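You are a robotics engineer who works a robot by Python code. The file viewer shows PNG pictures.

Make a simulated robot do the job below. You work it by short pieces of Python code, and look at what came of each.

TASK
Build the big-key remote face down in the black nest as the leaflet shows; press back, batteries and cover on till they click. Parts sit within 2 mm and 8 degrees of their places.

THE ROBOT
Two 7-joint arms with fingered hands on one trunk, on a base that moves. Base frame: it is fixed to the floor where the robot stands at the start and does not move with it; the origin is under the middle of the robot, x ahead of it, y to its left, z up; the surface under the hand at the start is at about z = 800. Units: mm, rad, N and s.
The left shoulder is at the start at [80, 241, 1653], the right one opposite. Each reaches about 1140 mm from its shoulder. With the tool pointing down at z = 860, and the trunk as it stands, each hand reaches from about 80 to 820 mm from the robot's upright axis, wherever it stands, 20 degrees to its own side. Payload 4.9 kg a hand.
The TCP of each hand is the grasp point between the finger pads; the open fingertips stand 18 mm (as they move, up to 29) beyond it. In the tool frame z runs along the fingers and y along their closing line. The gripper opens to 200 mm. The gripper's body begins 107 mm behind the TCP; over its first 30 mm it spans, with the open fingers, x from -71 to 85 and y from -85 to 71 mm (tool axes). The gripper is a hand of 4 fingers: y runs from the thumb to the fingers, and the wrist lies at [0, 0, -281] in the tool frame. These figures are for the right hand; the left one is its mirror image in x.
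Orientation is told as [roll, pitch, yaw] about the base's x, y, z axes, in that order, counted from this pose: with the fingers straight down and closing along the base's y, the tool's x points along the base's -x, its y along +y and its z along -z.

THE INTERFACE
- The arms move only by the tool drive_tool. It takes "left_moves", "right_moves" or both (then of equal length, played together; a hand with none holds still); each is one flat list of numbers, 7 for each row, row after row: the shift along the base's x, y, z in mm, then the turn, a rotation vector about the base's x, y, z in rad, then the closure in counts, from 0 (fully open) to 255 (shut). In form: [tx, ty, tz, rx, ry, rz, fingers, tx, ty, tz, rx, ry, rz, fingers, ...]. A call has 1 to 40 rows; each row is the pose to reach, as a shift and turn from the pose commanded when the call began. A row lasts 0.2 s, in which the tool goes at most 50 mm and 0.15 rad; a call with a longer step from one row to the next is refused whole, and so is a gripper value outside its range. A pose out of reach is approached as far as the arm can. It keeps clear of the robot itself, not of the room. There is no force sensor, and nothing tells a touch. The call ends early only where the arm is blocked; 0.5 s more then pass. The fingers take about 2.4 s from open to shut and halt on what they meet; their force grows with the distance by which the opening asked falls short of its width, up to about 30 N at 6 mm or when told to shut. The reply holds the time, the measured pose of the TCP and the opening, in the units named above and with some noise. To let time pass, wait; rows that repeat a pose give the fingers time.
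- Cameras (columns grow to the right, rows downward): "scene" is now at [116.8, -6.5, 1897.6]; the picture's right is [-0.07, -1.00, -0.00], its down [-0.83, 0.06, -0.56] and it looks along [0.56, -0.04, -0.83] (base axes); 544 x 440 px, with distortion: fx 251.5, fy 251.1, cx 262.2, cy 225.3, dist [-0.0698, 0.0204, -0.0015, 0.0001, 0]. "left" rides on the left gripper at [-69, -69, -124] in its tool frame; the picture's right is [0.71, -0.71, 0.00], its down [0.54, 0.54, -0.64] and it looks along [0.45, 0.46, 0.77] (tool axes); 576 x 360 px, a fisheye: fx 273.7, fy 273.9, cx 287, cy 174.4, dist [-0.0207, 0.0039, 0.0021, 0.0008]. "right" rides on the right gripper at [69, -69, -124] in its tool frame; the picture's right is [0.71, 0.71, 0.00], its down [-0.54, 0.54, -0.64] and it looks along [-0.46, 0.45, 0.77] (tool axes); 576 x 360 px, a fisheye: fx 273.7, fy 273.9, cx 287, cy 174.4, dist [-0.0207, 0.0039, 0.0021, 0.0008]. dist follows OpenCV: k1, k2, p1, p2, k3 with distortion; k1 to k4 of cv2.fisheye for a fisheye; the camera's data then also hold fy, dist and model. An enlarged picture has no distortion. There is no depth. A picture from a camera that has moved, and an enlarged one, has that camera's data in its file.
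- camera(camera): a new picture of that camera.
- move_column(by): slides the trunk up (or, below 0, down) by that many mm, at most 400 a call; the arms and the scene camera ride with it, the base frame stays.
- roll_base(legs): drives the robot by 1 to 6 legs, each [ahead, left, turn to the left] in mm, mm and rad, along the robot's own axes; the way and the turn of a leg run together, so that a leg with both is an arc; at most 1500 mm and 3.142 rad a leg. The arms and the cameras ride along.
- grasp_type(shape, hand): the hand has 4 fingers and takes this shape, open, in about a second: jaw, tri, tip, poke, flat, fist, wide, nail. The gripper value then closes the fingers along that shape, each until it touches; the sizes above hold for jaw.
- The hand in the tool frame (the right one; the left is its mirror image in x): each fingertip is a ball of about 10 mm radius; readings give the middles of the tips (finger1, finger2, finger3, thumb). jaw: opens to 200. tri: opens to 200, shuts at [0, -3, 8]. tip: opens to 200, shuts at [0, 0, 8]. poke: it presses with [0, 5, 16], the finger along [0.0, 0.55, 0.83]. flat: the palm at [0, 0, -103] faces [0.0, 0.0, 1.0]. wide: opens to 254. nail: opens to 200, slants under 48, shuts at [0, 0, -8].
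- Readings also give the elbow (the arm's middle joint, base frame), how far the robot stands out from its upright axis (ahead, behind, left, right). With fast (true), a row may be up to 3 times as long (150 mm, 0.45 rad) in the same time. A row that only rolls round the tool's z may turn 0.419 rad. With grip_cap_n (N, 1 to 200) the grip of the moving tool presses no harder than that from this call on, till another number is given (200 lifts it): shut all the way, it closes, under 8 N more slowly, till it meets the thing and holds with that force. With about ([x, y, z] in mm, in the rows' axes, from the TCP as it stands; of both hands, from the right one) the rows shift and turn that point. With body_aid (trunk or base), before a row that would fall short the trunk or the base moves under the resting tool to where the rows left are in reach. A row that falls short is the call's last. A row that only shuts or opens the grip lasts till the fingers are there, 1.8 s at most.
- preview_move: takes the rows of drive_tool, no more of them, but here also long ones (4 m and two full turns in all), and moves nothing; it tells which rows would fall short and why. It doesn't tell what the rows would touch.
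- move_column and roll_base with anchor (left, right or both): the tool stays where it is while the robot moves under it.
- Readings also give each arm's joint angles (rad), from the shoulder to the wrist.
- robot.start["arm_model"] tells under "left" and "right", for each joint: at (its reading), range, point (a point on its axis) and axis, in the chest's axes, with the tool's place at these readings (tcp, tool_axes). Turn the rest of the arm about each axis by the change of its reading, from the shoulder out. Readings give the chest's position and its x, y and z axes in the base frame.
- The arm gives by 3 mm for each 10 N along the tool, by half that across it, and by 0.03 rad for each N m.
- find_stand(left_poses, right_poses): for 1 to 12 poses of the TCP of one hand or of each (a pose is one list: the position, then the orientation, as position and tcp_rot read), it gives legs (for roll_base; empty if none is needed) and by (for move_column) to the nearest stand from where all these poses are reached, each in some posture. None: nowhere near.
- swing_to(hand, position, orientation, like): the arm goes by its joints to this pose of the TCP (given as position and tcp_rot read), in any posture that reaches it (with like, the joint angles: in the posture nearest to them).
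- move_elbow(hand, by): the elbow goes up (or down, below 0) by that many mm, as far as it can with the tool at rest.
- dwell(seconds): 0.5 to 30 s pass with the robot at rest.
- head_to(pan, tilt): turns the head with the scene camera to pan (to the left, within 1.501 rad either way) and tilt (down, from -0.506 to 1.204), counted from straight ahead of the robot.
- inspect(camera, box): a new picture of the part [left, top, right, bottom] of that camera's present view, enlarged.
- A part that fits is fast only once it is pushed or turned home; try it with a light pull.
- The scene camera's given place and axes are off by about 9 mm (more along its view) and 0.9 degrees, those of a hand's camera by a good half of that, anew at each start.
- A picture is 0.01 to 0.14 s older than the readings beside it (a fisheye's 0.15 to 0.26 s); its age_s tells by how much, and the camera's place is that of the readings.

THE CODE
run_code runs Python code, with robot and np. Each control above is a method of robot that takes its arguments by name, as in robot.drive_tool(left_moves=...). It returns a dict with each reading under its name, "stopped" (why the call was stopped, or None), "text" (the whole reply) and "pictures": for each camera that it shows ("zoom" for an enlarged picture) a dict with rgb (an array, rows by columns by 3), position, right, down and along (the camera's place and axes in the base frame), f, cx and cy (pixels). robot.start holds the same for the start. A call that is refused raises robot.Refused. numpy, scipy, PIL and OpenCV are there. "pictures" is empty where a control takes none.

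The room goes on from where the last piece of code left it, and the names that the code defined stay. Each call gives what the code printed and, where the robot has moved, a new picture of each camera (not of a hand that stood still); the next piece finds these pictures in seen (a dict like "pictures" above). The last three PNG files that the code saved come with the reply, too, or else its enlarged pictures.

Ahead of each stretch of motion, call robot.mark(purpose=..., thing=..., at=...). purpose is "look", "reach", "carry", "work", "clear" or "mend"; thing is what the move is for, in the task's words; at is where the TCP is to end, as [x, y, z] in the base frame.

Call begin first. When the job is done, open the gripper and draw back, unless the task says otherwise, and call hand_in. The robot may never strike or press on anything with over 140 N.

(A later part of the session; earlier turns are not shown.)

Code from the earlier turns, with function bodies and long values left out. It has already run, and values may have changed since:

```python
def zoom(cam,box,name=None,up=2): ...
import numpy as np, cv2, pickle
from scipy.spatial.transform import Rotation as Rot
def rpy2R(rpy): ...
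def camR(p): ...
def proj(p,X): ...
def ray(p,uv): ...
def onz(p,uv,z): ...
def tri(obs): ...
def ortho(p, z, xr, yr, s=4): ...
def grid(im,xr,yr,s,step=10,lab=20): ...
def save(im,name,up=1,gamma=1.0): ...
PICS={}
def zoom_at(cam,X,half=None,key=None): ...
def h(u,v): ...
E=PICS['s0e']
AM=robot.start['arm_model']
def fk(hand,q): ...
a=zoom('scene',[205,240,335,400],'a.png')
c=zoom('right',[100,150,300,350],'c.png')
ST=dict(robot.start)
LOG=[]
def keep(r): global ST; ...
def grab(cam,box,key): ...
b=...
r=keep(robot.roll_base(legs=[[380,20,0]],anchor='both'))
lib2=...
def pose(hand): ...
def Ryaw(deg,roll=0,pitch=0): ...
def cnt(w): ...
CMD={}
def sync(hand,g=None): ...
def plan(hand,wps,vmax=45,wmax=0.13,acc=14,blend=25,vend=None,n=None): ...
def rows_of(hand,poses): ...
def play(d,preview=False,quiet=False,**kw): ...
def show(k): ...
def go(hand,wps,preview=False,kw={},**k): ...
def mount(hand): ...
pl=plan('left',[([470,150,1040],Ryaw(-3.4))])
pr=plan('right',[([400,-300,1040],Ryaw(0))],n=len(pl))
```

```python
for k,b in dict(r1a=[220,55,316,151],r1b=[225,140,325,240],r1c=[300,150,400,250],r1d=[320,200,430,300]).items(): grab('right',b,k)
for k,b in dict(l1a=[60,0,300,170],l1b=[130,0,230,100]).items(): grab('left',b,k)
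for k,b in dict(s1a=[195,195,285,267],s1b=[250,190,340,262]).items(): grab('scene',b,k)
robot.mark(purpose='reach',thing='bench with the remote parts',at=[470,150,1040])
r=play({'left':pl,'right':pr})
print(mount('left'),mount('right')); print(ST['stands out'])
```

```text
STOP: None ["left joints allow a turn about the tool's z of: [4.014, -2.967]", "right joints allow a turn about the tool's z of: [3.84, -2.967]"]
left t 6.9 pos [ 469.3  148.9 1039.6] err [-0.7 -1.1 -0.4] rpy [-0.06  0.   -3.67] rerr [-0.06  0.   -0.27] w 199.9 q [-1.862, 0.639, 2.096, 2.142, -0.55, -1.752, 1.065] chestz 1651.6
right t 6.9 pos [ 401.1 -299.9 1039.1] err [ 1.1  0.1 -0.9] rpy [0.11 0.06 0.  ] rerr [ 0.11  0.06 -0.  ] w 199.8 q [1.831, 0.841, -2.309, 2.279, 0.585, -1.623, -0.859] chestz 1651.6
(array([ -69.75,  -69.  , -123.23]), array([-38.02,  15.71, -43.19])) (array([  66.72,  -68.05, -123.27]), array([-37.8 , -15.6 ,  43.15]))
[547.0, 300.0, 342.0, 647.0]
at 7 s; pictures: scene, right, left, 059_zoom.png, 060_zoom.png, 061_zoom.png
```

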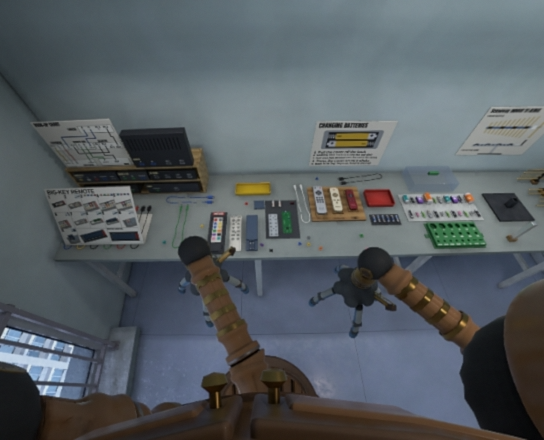

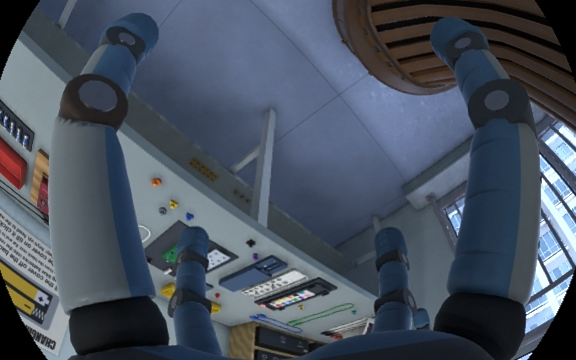

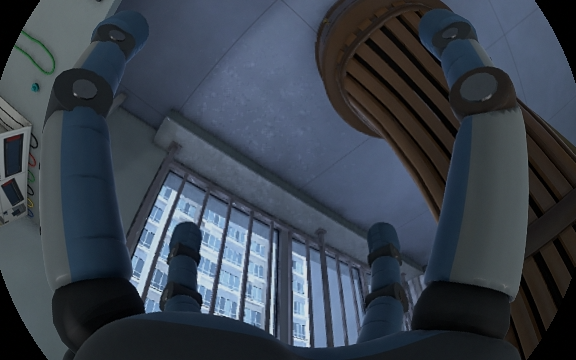

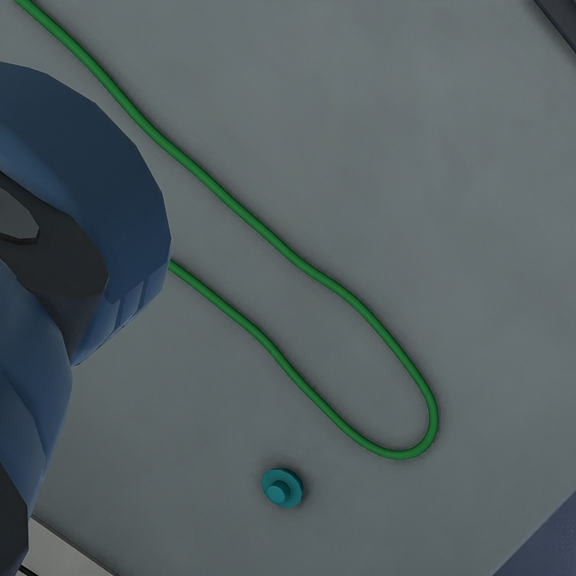

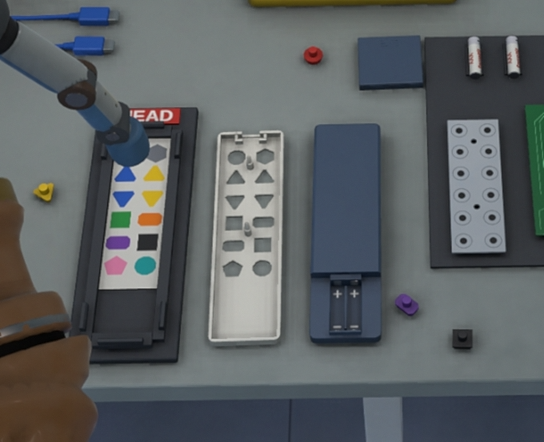

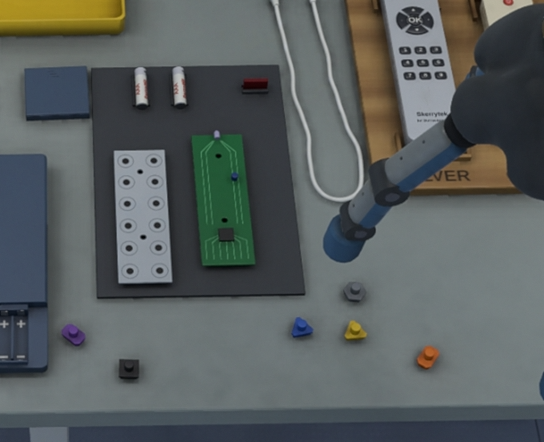

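```python
print(ST['left_elbow'],ST['right_elbow'])
for k,b in dict(s2a=[195,195,285,267],s2b=[250,190,340,262],s2c=[300,200,390,272],s2d=[275,150,365,222],s2e=[135,190,225,262]).items(): grab('scene',b,k)
for k,b in dict(r2a=[135,160,231,256],r2b=[215,225,315,325],r2c=[140,225,236,321]).items(): grab('right',b,k)
save(PICS['s2c']['rgb'],'a.png',2); save(PICS['s2e']['rgb'],'b.png',2); save(PICS['r2b']['rgb'],'c.png',2,0.7)
```

```text
[85.4, -7.9, 1283.0] [72.8, -552.1, 1333.5]
at 7 s; pictures: a.png, b.png, c.png
```

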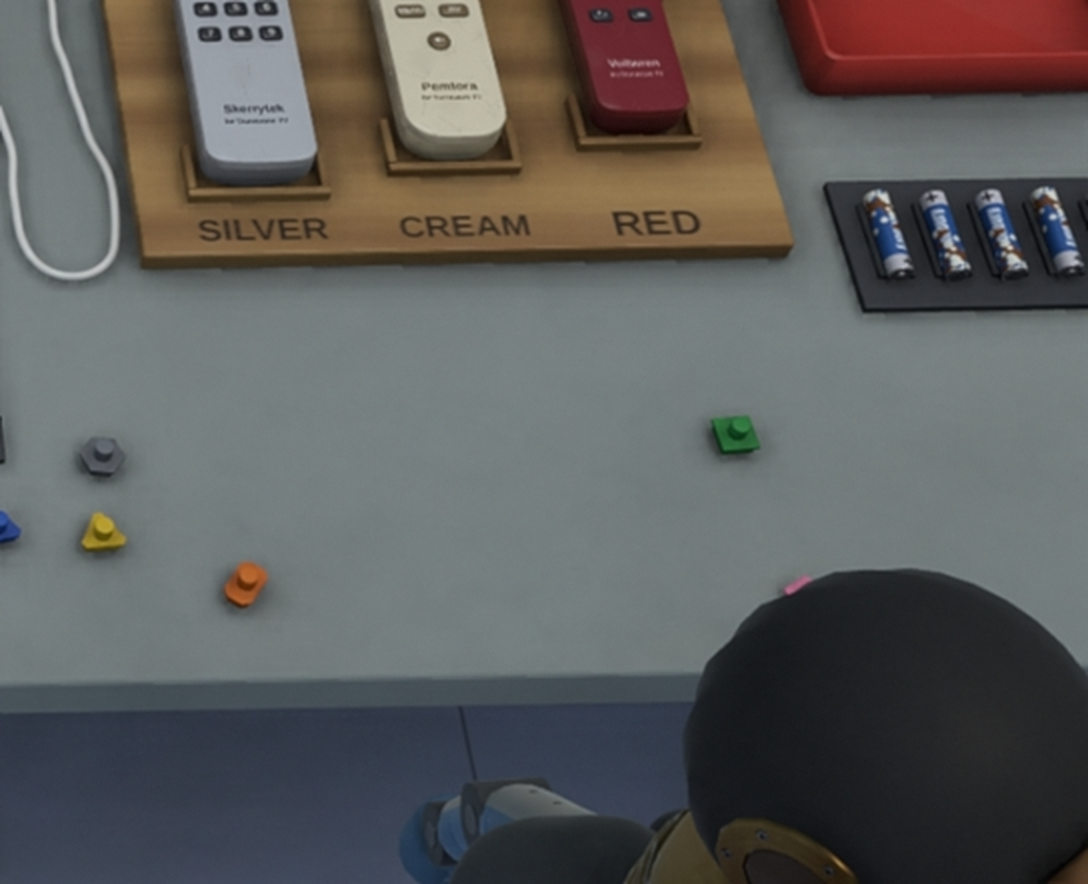

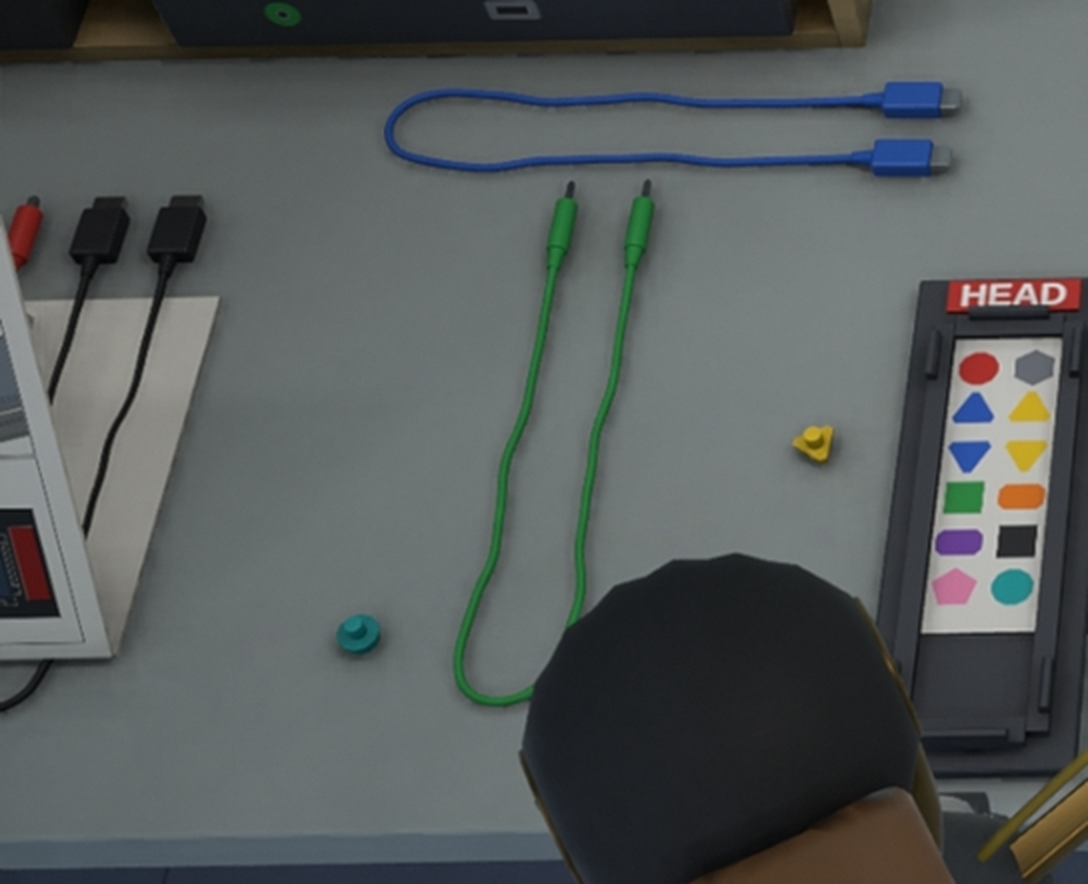

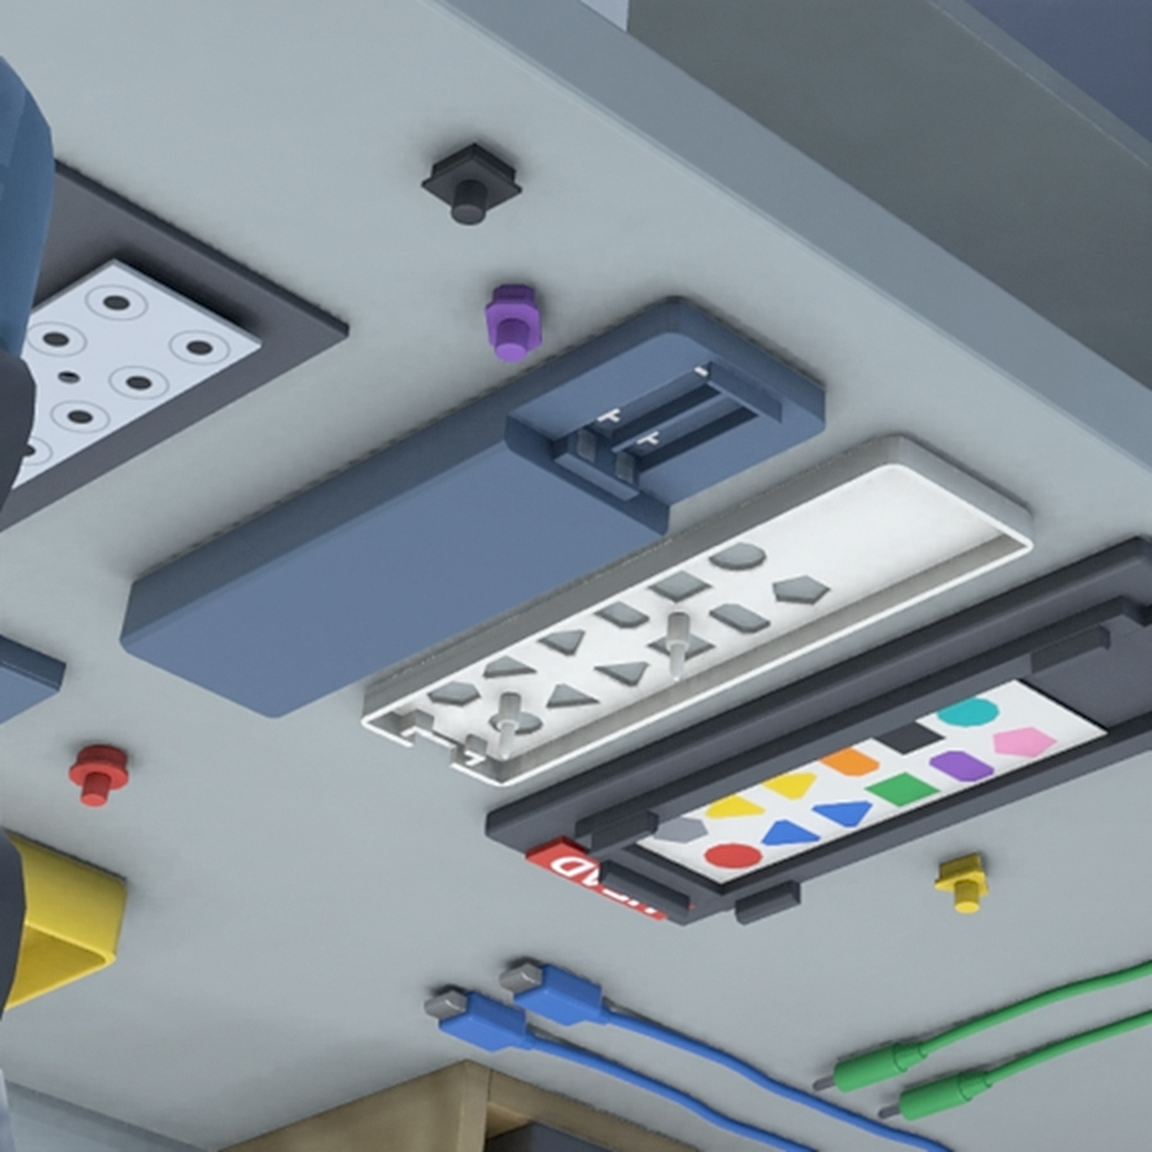

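```python
robot.mark(purpose='reach',thing='bench with the remote parts',at=[815,165,1040])
r=keep(robot.roll_base(legs=[[345,15,0]])); print(r['text'])
sync('left'); sync('right')
print(mount('left'),mount('right'))
```

```text
clock: 9.7
left_position: [814.5, 164.9, 1041.8]
left_tcp_rot: [0.0, -0.002, -0.063]
left_gripper_width: 199.9
left_shape: jaw
left_fingertips: [[-109.7, -0.2, 8.2], [-0.3, 110.4, 8.4], [110.0, -0.1, 7.6], [-0.4, -109.8, 8.6]]
left_joint angles: [-1.864, 0.641, 2.098, 2.143, -0.55, -1.752, 1.063]
left_elbow: [432.0, 10.7, 1281.7]
right_position: [746.8, -282.4, 1039.3]
right_tcp_rot: [0.002, -0.001, 0.002]
right_gripper_width: 199.8
right_shape: jaw
right_fingertips: [[109.3, 0.0, 8.9], [0.2, 109.7, 8.0], [-109.2, -0.6, 8.1], [-0.2, -109.4, 8.3]]
right_joint angles: [1.833, 0.843, -2.309, 2.281, 0.585, -1.625, -0.857]
right_elbow: [418.1, -534.5, 1333.4]
trunk travel left (down, up): [-670.0, 170.0]
robot x, y, heading: [385.8, 15.8, 0.005]
stands out: [545.0, 300.0, 342.0, 647.0]
chest position: [389.7, 13.9, 1652.6]
chest axes: [[1.0, 0.0022, 0.0], [-0.0022, 1.0, 0.002], [0.0001, -0.002, 1.0]]
head pan, tilt: [-0.073, 0.972]
(array([ -67.17,  -68.22, -123.37]), array([-37.83,  15.67, -43.18])) (array([  68.92,  -70.71, -124.01]), array([-37.84, -15.59,  43.13]))
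at 10 s; pictures: scene, right, left
```

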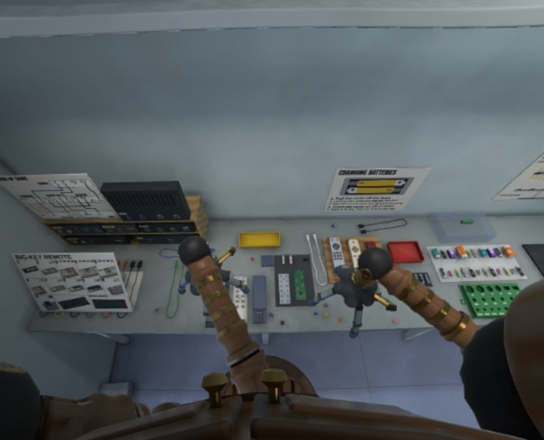

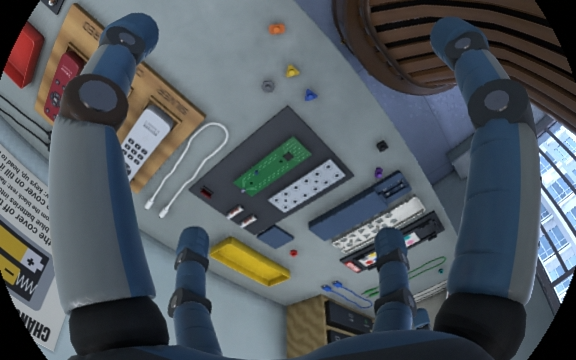

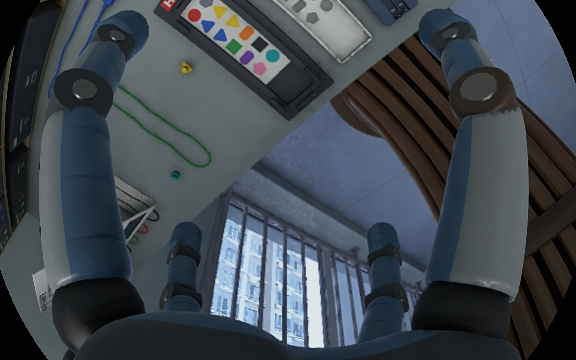

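```python
def shot(cam,X,key,half=48):
    p0=robot.camera(camera=cam)['pictures'][cam]
    u,v=proj(p0,X)[0]; H,W=p0['rgb'].shape[:2]
    hv=half*H/W if cam=='scene' else half
    u=np.clip(u,half,W-half); v=np.clip(v,min(hv,20),H-hv)
    return grab(cam,[u-half,max(0,v-hv),u+half,v+hv],key)
shot('left',[868,178,820],'l3a',65); shot('left',[820,80,820],'l3b',60); shot('left',[820,442,820],'l3c')
shot('right',[870,-115,830],'r3a',50); shot('right',[860,120,820],'r3b',60); shot('right',[760,-270,820],'r3c',55); shot('right',[1020,-100,820],'r3d',55)
shot('scene',[870,-60,830],'s3a',45); shot('scene',[1100,-300,830],'s3b',45); shot('scene',[860,330,830],'s3c',45);shot('scene',[760,-430,830],'s3d',45)
save(PICS['l3a']['rgb'],'a.png',2,.8); save(PICS['r3b']['rgb'],'b.png',2,.8); save(PICS['r3d']['rgb'],'c.png',2,.7)
```

```text
at 10 s; pictures: a.png, b.png, c.png
```

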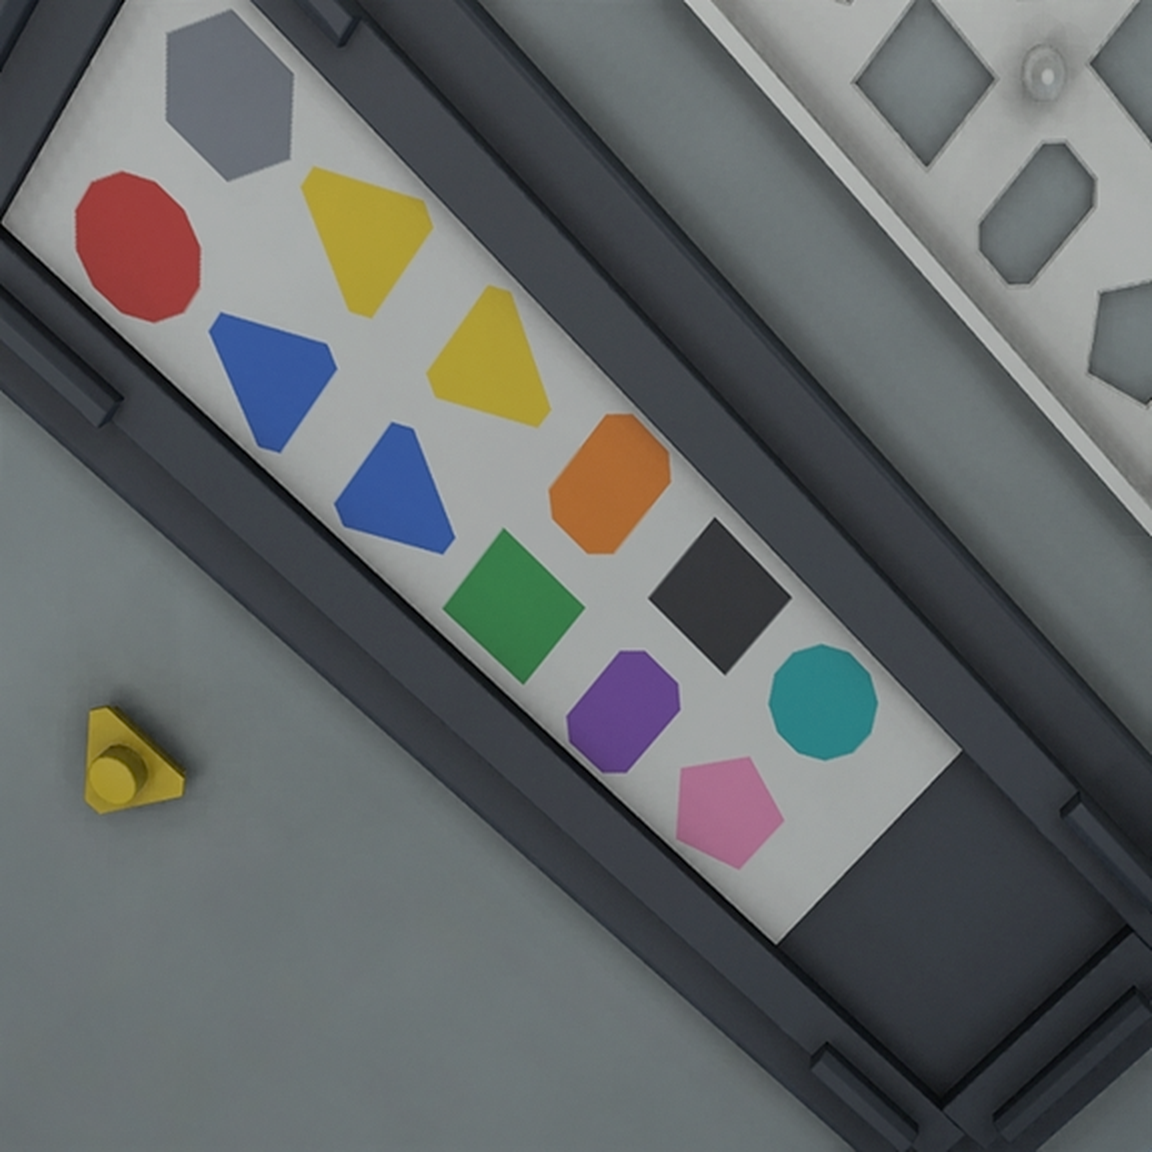

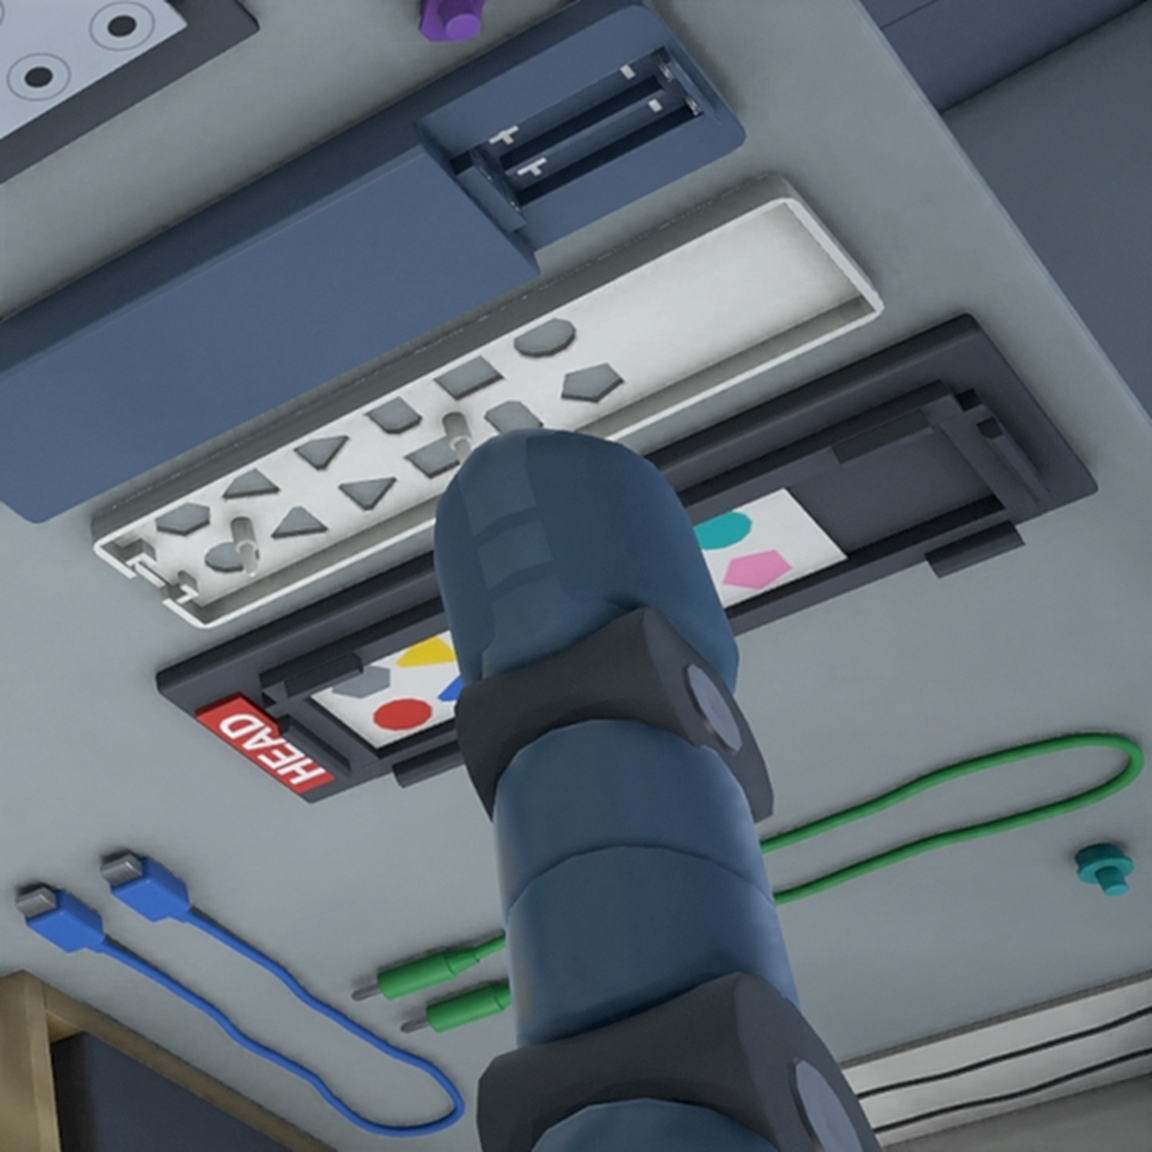

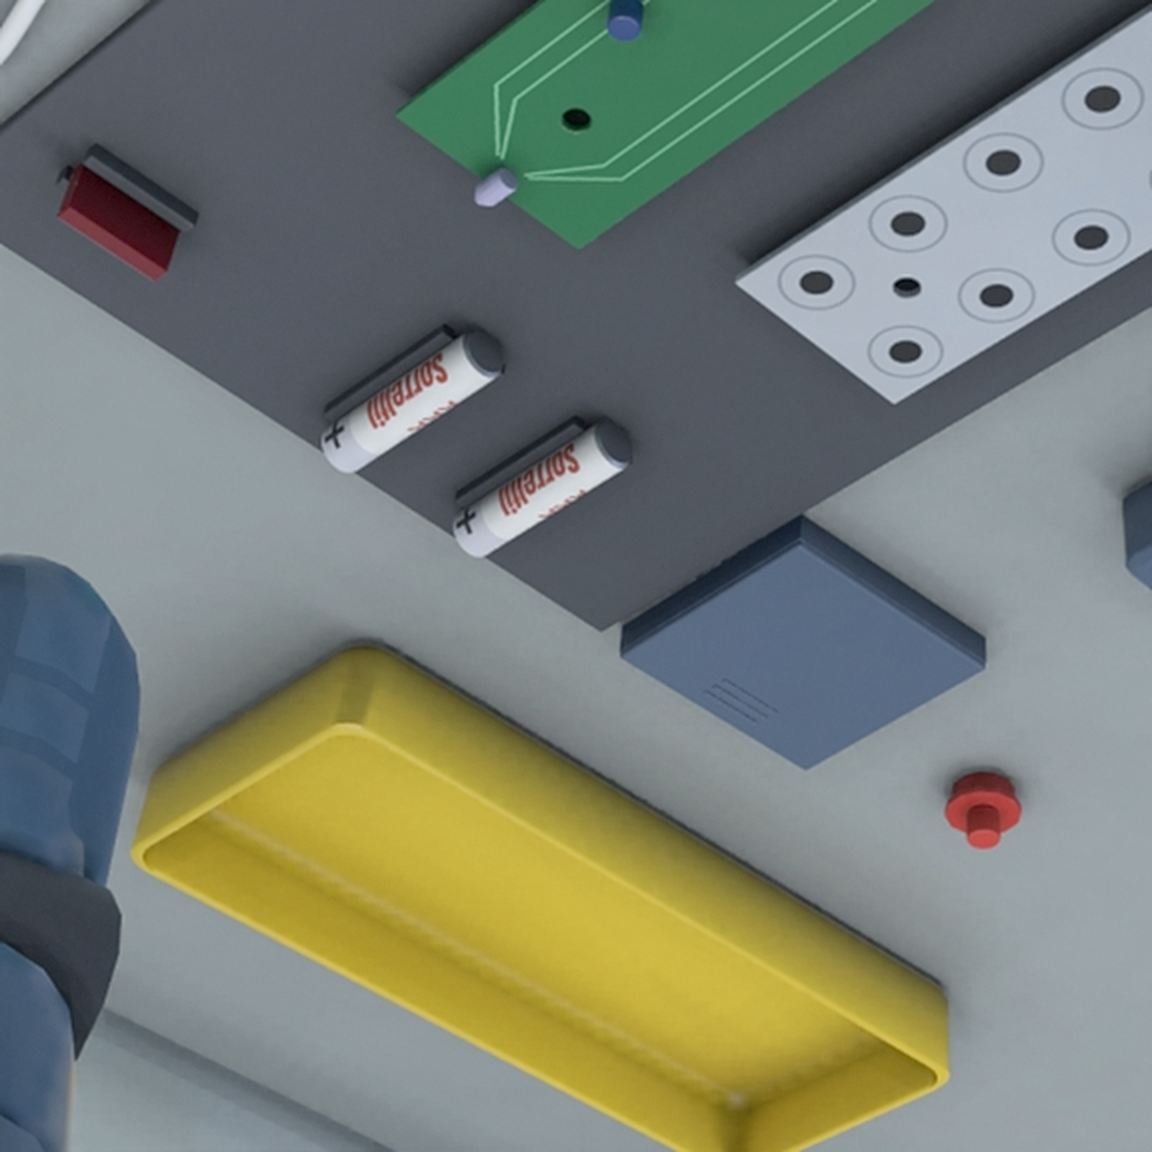

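```python
robot.mark(purpose='reach',thing='front shell',at=[815,165,942])
r=keep(robot.move_column(by=-100)); print(r['text'])
sync('left'); sync('right')
print(mount('left'),mount('right'))
shot('left',[850,178,820],'l4a',85); shot('left',[800,90,820],'l4b',60); shot('left',[820,442,820],'l4c'); shot('left',[908,260,820],'l4d')
shot('right',[870,-115,830],'r4a',60); shot('right',[860,120,820],'r4b',60); shot('right',[760,-270,820],'r4c',55); shot('right',[1020,-100,820],'r4d',55)
shot('scene',[870,-60,830],'s4a',45)
save(PICS['l4a']['rgb'],'a.png',2,.8); save(PICS['r4b']['rgb'],'b.png',2,.8); save(PICS['r4c']['rgb'],'c.png',2,.7)
```

```text
clock: 11.4
left_position: [815.2, 166.0, 941.6]
left_tcp_rot: [0.0, -0.001, -0.063]
left_gripper_width: 199.9
left_shape: jaw
left_fingertips: [[-109.7, -0.2, 8.2], [-0.3, 110.4, 8.4], [110.0, -0.1, 7.6], [-0.4, -109.8, 8.6]]
left_joint angles: [-1.862, 0.641, 2.094, 2.142, -0.552, -1.752, 1.063]
left_elbow: [430.5, 11.5, 1182.2]
right_position: [749.6, -283.7, 938.5]
right_tcp_rot: [0.002, 0.001, 0.002]
right_gripper_width: 199.8
right_shape: jaw
right_fingertips: [[109.3, 0.0, 8.9], [0.2, 109.7, 8.0], [-109.2, -0.6, 8.1], [-0.2, -109.4, 8.3]]
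right_joint angles: [1.833, 0.841, -2.307, 2.281, 0.586, -1.625, -0.859]
right_elbow: [419.3, -534.0, 1233.2]
trunk travel left (down, up): [-570.0, 270.0]
robot x, y, heading: [386.0, 15.8, 0.005]
stands out: [547.0, 300.0, 342.0, 647.0]
chest position: [392.1, 14.8, 1551.9]
chest axes: [[1.0, 0.0022, -0.0016], [-0.0022, 1.0, 0.002], [0.0016, -0.002, 1.0]]
head pan, tilt: [-0.073, 0.972]
(array([ -69.39,  -68.78, -122.33]), array([-37.83,  15.73, -43.26])) (array([  68.66,  -68.91, -124.77]), array([-37.77, -15.65,  43.01]))
at 11 s; pictures: scene, right, left, a.png, b.png, c.png
```

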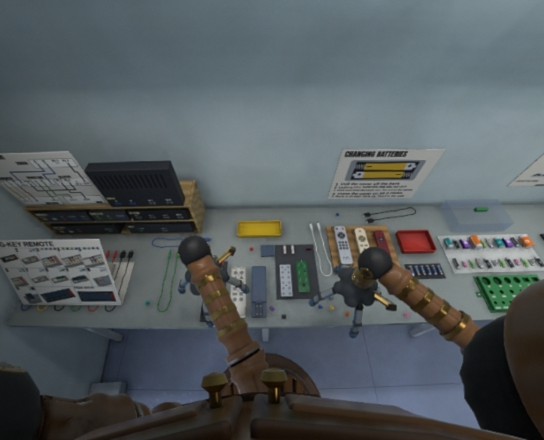

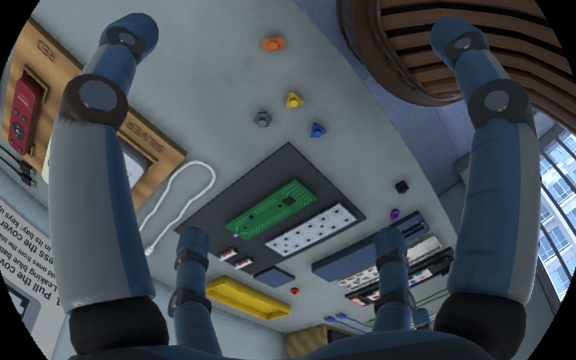

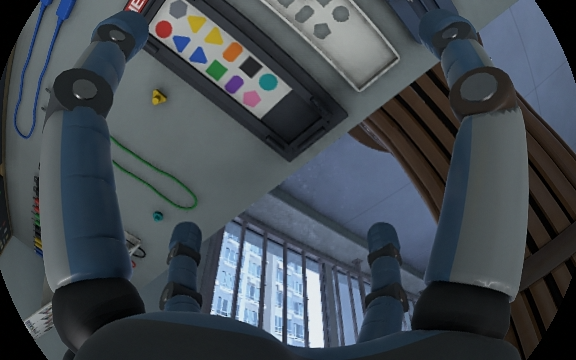

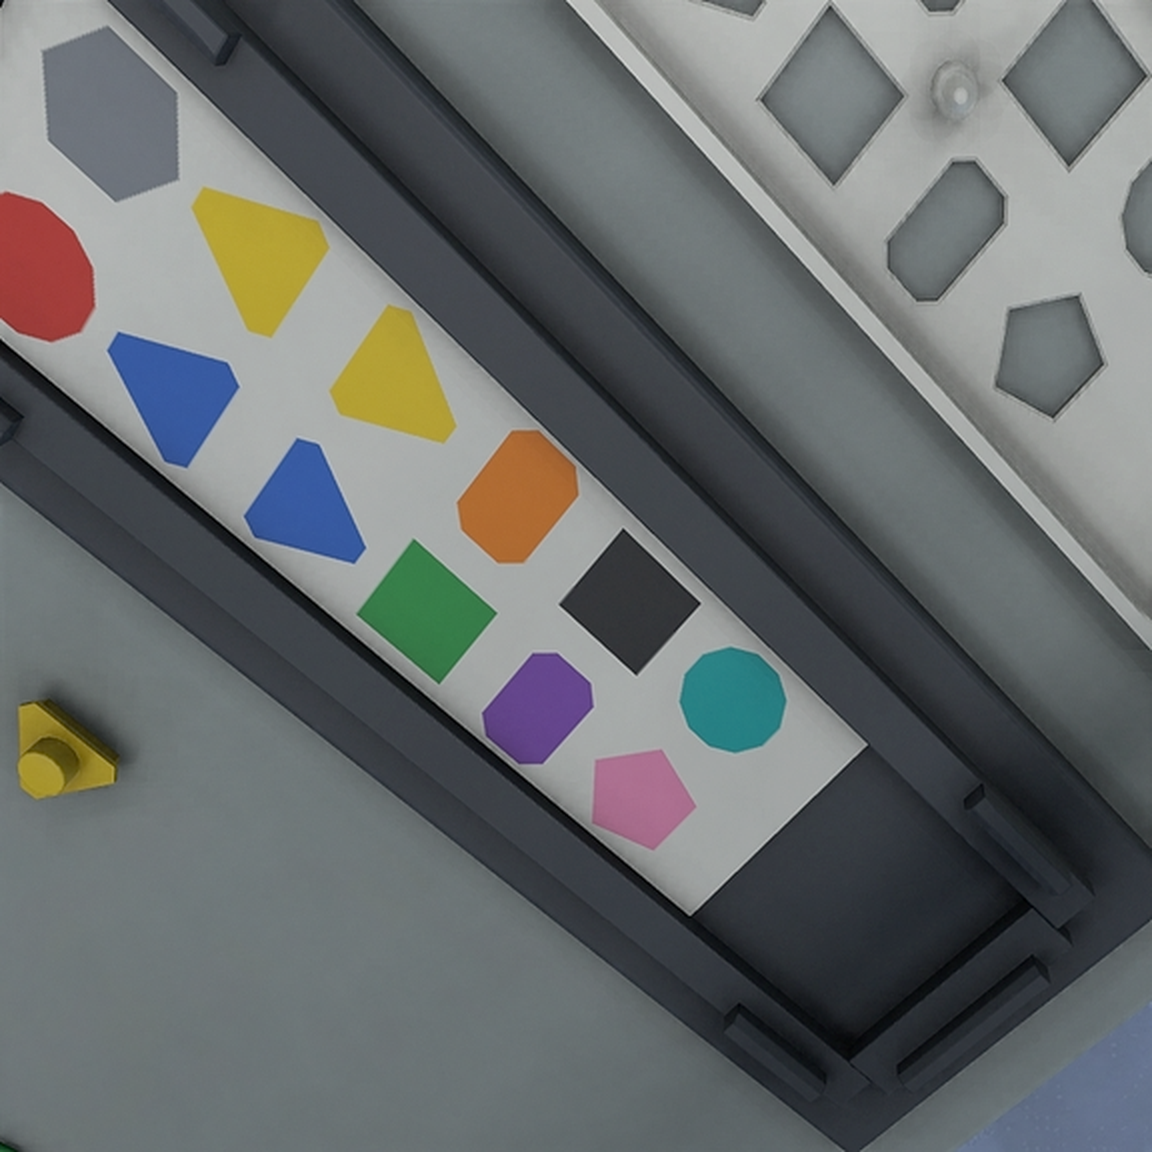

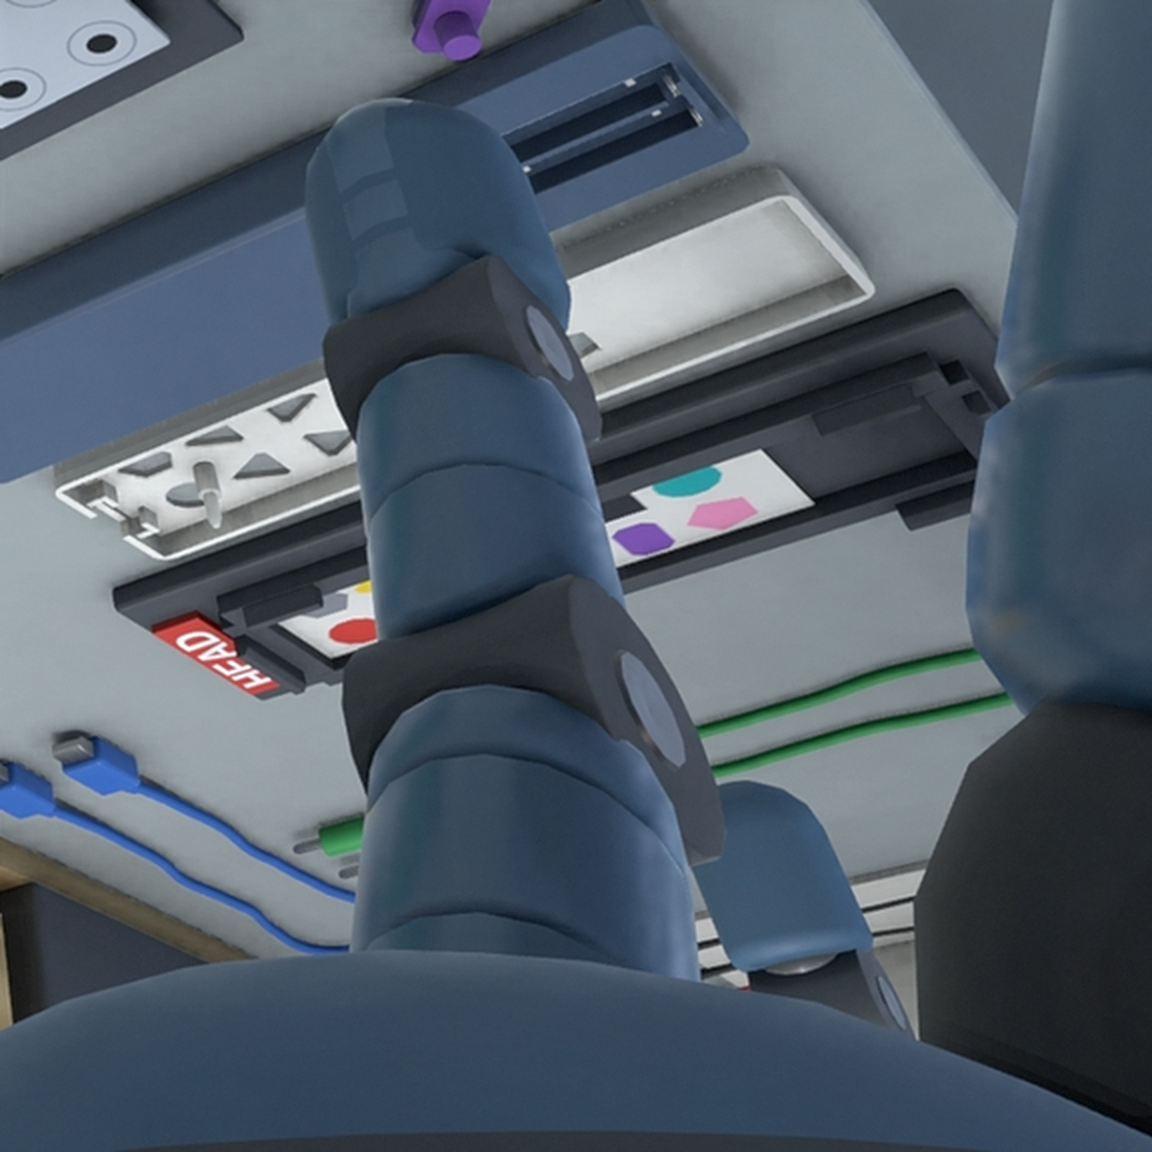

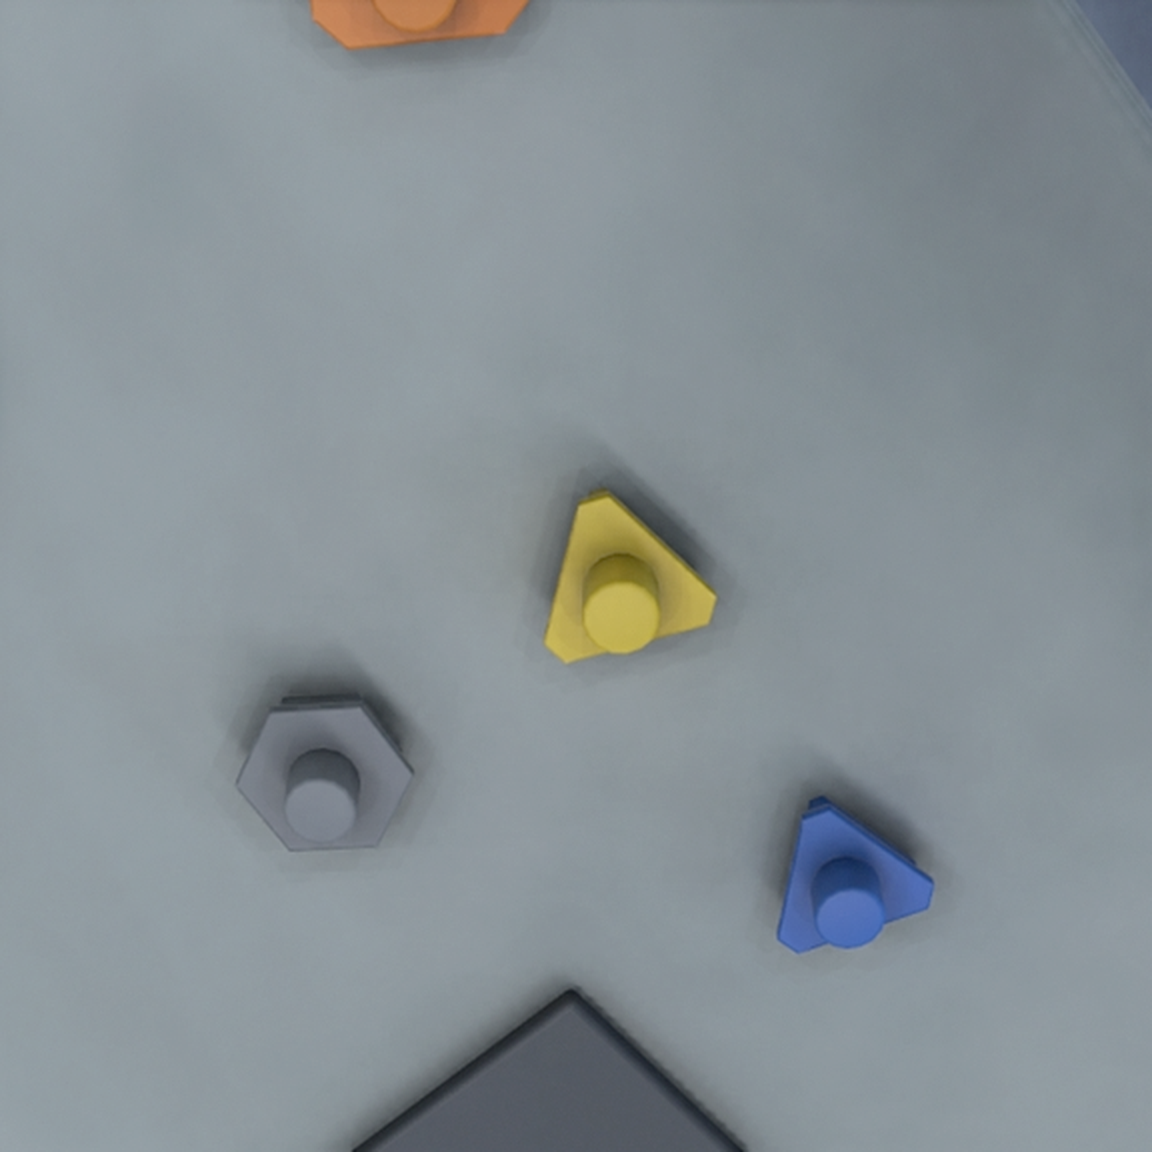

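```python
lib3 = r'''
from scipy import ndimage as ndi
from scipy.optimize import least_squares
def rz(a): c,s=np.cos(a),np.sin(a); return np.array([[c,-s,0],[s,c,0],[0,0,1.]])
def patch(p,C,half,s=8,yaw=0.,Rp=None):
    # plane patch about C; picture up = local +x, right = local -y
    hx,hy=(half,half) if np.isscalar(half) else half
    a=hx-(np.arange(int(2*hx*s))+.5)/s; b=hy-(np.arange(int(2*hy*s))+.5)/s
    B,A=np.meshgrid(b,a); Rp=rz(yaw) if Rp is None else Rp
    P=np.array(C)+np.stack([A.ravel(),B.ravel(),0*A.ravel()],1)@Rp.T
    uv=proj(p,P).astype(np.float32); H,W=p['rgb'].shape[:2]
    ok=((uv[:,0]>0)&(uv[:,0]<W-1)&(uv[:,1]>0)&(uv[:,1]<H-1)&(((P-p['position'])@p['along'])>0)).reshape(A.shape)
    im=cv2.remap(p['rgb'],uv[:,0].reshape(A.shape),uv[:,1].reshape(A.shape),cv2.INTER_CUBIC); im[~ok]=0
    return im,ok,A,B
def blob(p,C,half,area,tol=.12,s=8):
    C=np.array(C,float)
    for it in range(2):
        im,ok,A,B=patch(p,C,half,s); f=im.astype(float); c=f.shape[0]//2
        if not ok[c-4:c+4,c-4:c+4].all(): return None
        fg=np.median(f[c-6:c+6,c-6:c+6].reshape(-1,3),0)
        mn=f.min(2); w=ok&(mn>=np.percentile(mn[ok],70)); bg=np.median(f[w],0)
        if np.linalg.norm(fg-bg)<30: return None
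        t=((f-bg)@(fg-bg))/((fg-bg)@(fg-bg))
        lab,n=ndi.label((t>.5)&ok)
        if lab[c,c]==0: return None
        m=ndi.binary_fill_holes(lab==lab[c,c])
        C=C+[A[m].mean(),B[m].mean(),0]
    md=ndi.binary_dilation(m,iterations=3)
    if (md&~ok).any() or md[0].any() or md[-1].any() or md[:,0].any() or md[:,-1].any(): return None
    ar=m.sum()/s/s
    if area and abs(ar/area-1)>tol: return None
    return C,ar
CAL={k:np.zeros(6) for k in ['left','right','scene']}
def cor(p,cal=None,ex=None):
    cal=CAL[p['cam']] if cal is None else cal
    R=camR(p); q=dict(p); q['position']=p['position']+R@cal[:3]; R2=R@Rot.from_rotvec(cal[3:]).as_matrix()
    if ex is not None:
        q['position']=q['position']+ex[:3]; R2=Rot.from_rotvec(ex[3:]).as_matrix()@R2
    q['right'],q['down'],q['along']=R2.T; return q
'''
open('lib3.py','w').write(lib3); exec(lib3)
YAW=np.radians(-3.3)
NAMES=['red','grey','blueU','yelU','blueD','yelD','green','orange','purple','black','pink','teal']
LOC=np.array([[55-22*(i//2),12 if i%2==0 else -12,0] for i in range(12)],float)
im,ok,A,B=patch(PICS['l3a'],[875,178,822],(90,50),5,YAW); save(im,'a.png')
im,ok,A,B=patch(PICS['r3a'],[870,-115,830],(90,50),5,YAW); save(im,'b.png')
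```

```text
at 11 s; pictures: a.png, b.png
```

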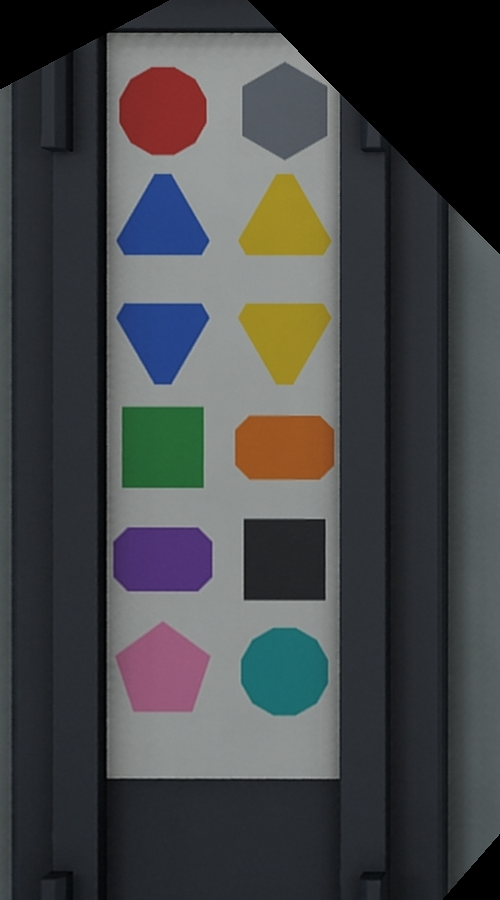

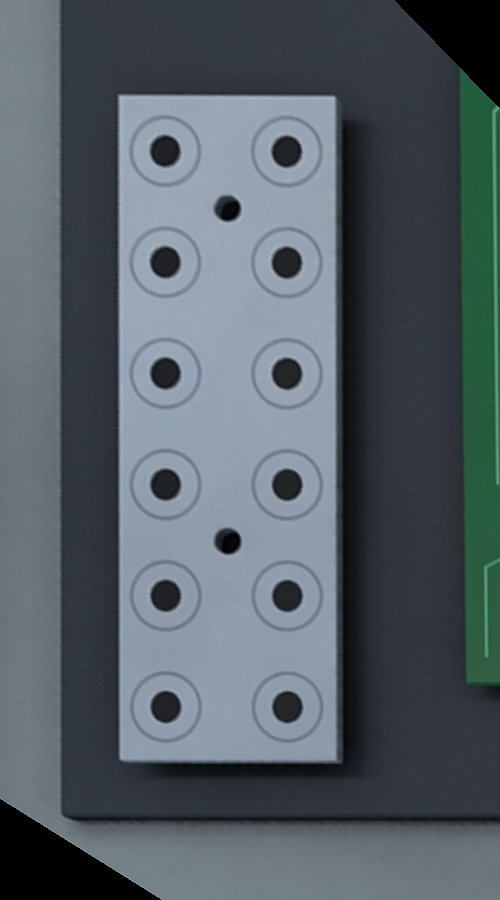

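```python
def l2w(C,u,v,half,s,yaw): return np.array(C)+rz(yaw)@[half[0]-(v+.5)/s,half[1]-(u+.5)/s,0]
GR={'lab':dict(C=l2w([875,178,822],223.5,391,(90,50),5,YAW),yaw=YAW),'mat':dict(C=l2w([870,-115,830],226,429,(90,50),5,YAW),yaw=YAW)}
TM={'lab':patch(PICS['l3a'],GR['lab']['C'],(66,23),2,YAW)[0],'mat':patch(PICS['r3a'],GR['mat']['C'],(70,26),2,YAW)[0]}
AREA={'lab':[blob(PICS['l3a'],GR['lab']['C']+rz(YAW)@l,11.5,None)[1] for l in LOC],'mat':[blob(PICS['r3a'],GR['mat']['C']+rz(YAW)@l,5.5,None)[1] for l in LOC]}
print(GR,np.round(AREA['lab']),np.round(AREA['mat']))
def extract(key,g,search=30):
    p=cor(PICS[key]); C=GR[g]['C']; yaw=GR[g]['yaw']; T=TM[g]; hx,hy=T.shape[0]/4,T.shape[1]/4
    if search:
        im,ok,A,B=patch(p,C,(hx+search,hy+search),2,yaw)
        if ok.mean()<.15: return []
        f=im.astype(np.float32); f-=cv2.GaussianBlur(f,(0,0),10); f[~ndi.binary_erosion(ok,iterations=12)]=0
        t=T.astype(np.float32); t-=cv2.GaussianBlur(t,(0,0),10)
        res=cv2.matchTemplate(f,t,cv2.TM_CCORR); v,u=np.unravel_index(res.argmax(),res.shape)
        off=np.array([search-v/2,search-u/2,0])
    else: off=np.zeros(3)
    out=[]
    for i,l in enumerate(LOC):
        b=blob(p,C+rz(yaw)@(l+off),11.8 if g=='lab' else 5.5,AREA[g][i],.15 if g=='lab' else .3)
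        if b is not None: out.append((key,g,i,proj(p,b[0])[0]))
    return out
OBS=[]
for k in PICS:
    if 'jaw' in k or k in('l0a','l1a','r0g','r0i'): continue
    for g in GR:
        o=extract(k,g)
        if len(o)>=3: OBS+=o; print(k,g,len(o),(onz(PICS[k],o[0][3],GR[g]['C'][2])[0]-GR[g]['C']-rz(YAW)@LOC[o[0][2]])[:2],end=' | ')
def station(k): return (PICS[k]['cam'],)+tuple(np.round(PICS[k]['position'],1))
def ba(OBS,spos=0.7,srot=0.001,verbose=True,extra=None):
    sts=sorted({station(o[0]) for o in OBS}); cams=['left','right','scene']; gs=list(GR)
    byk={}
    for o in OBS: byk.setdefault(o[0],[]).append(o)
    def unpack(x):
        cal={c:x[6*i:6*i+6] for i,c in enumerate(cams)}; j=18
        G={g:x[j+4*i:j+4*i+4] for i,g in enumerate(gs)}; j+=4*len(gs)
        sc=x[j:j+2]; j+=2
        return cal,G,sc,{s:x[j+6*i:j+6*i+6] for i,s in enumerate(sts)}
    def res(x,det=False):
        cal,G,sc,ex=unpack(x); out=[]; D={}
        for k,os_ in byk.items():
            q=cor(PICS[k],cal[PICS[k]['cam']],ex[station(k)])
            X=np.array([G[g][:3]+rz(G[g][3])@(LOC[i]*[sc[0],sc[1],1]) for _,g,i,_ in os_])
            e=proj(q,X)-np.array([o[3] for o in os_]); D[k]=np.sqrt((e**2).mean()); out.append(e.ravel()/0.4)
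        for c in cams: out.append(cal[c]/(np.array([4,4,4,.007,.007,.007])*(2 if c=='scene' else 1)))
        for s in sts: out.append(ex[s]/np.array([spos]*3+[srot]*3))
        if extra: out.append(extra(cal,G,sc,ex))
        return D if det else np.concatenate(out)
    x0=np.r_[np.concatenate([CAL[c] for c in cams]),np.concatenate([np.r_[GR[g]['C'],GR[g]['yaw']] for g in gs]),1,1,np.zeros(6*len(sts))]
    r=least_squares(res,x0,loss='soft_l1',f_scale=2.,x_scale='jac'); cal,G,sc,ex=unpack(r.x)
    sd=np.sqrt(np.diag(np.linalg.inv(r.jac.T@r.jac))); cs,Gs,ss,_=unpack(sd)
    if verbose:
        print('\ncost',r.cost,'n',len(OBS),'pitch',sc*[22,24],ss*[22,24])
        for c in cams: print(c,cal[c][:3],np.degrees(cal[c][3:]),'sd',cs[c][:3],np.degrees(cs[c][3:]))
        for g in gs: print(g,G[g][:3],np.degrees(G[g][3]),'sd',Gs[g][:3])
        print({k:round(v,2) for k,v in res(r.x,True).items()})
        if verbose>1:
            for s in sts: print(s[0],np.array(s[1:]),ex[s][:3],np.degrees(ex[s][3:]))
    return cal,G,sc,ex
out=ba(OBS,verbose=2); out2=ba(OBS,0.03,0.00005)
```

```text
Traceback (most recent call last):
  File "code19", line 5, in <module>
    AREA={'lab':[blob(PICS['l3a'],GR['lab']['C']+rz(YAW)@l,11.5,None)[1] for l in LOC],'mat':[blob(PICS['r3a'],GR['mat']['C']+rz(YAW)@l,5.5,None)[1] for l in LOC]}
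                 ~~~~~~~~~~~~~~~~~~~~~~~~~~~~~~~~~~~~~~~~~~~~~~~~~~~~^^^
TypeError: 'NoneType' object is not subscriptable
at 11 s; pictures: none, as the robot has not moved
```

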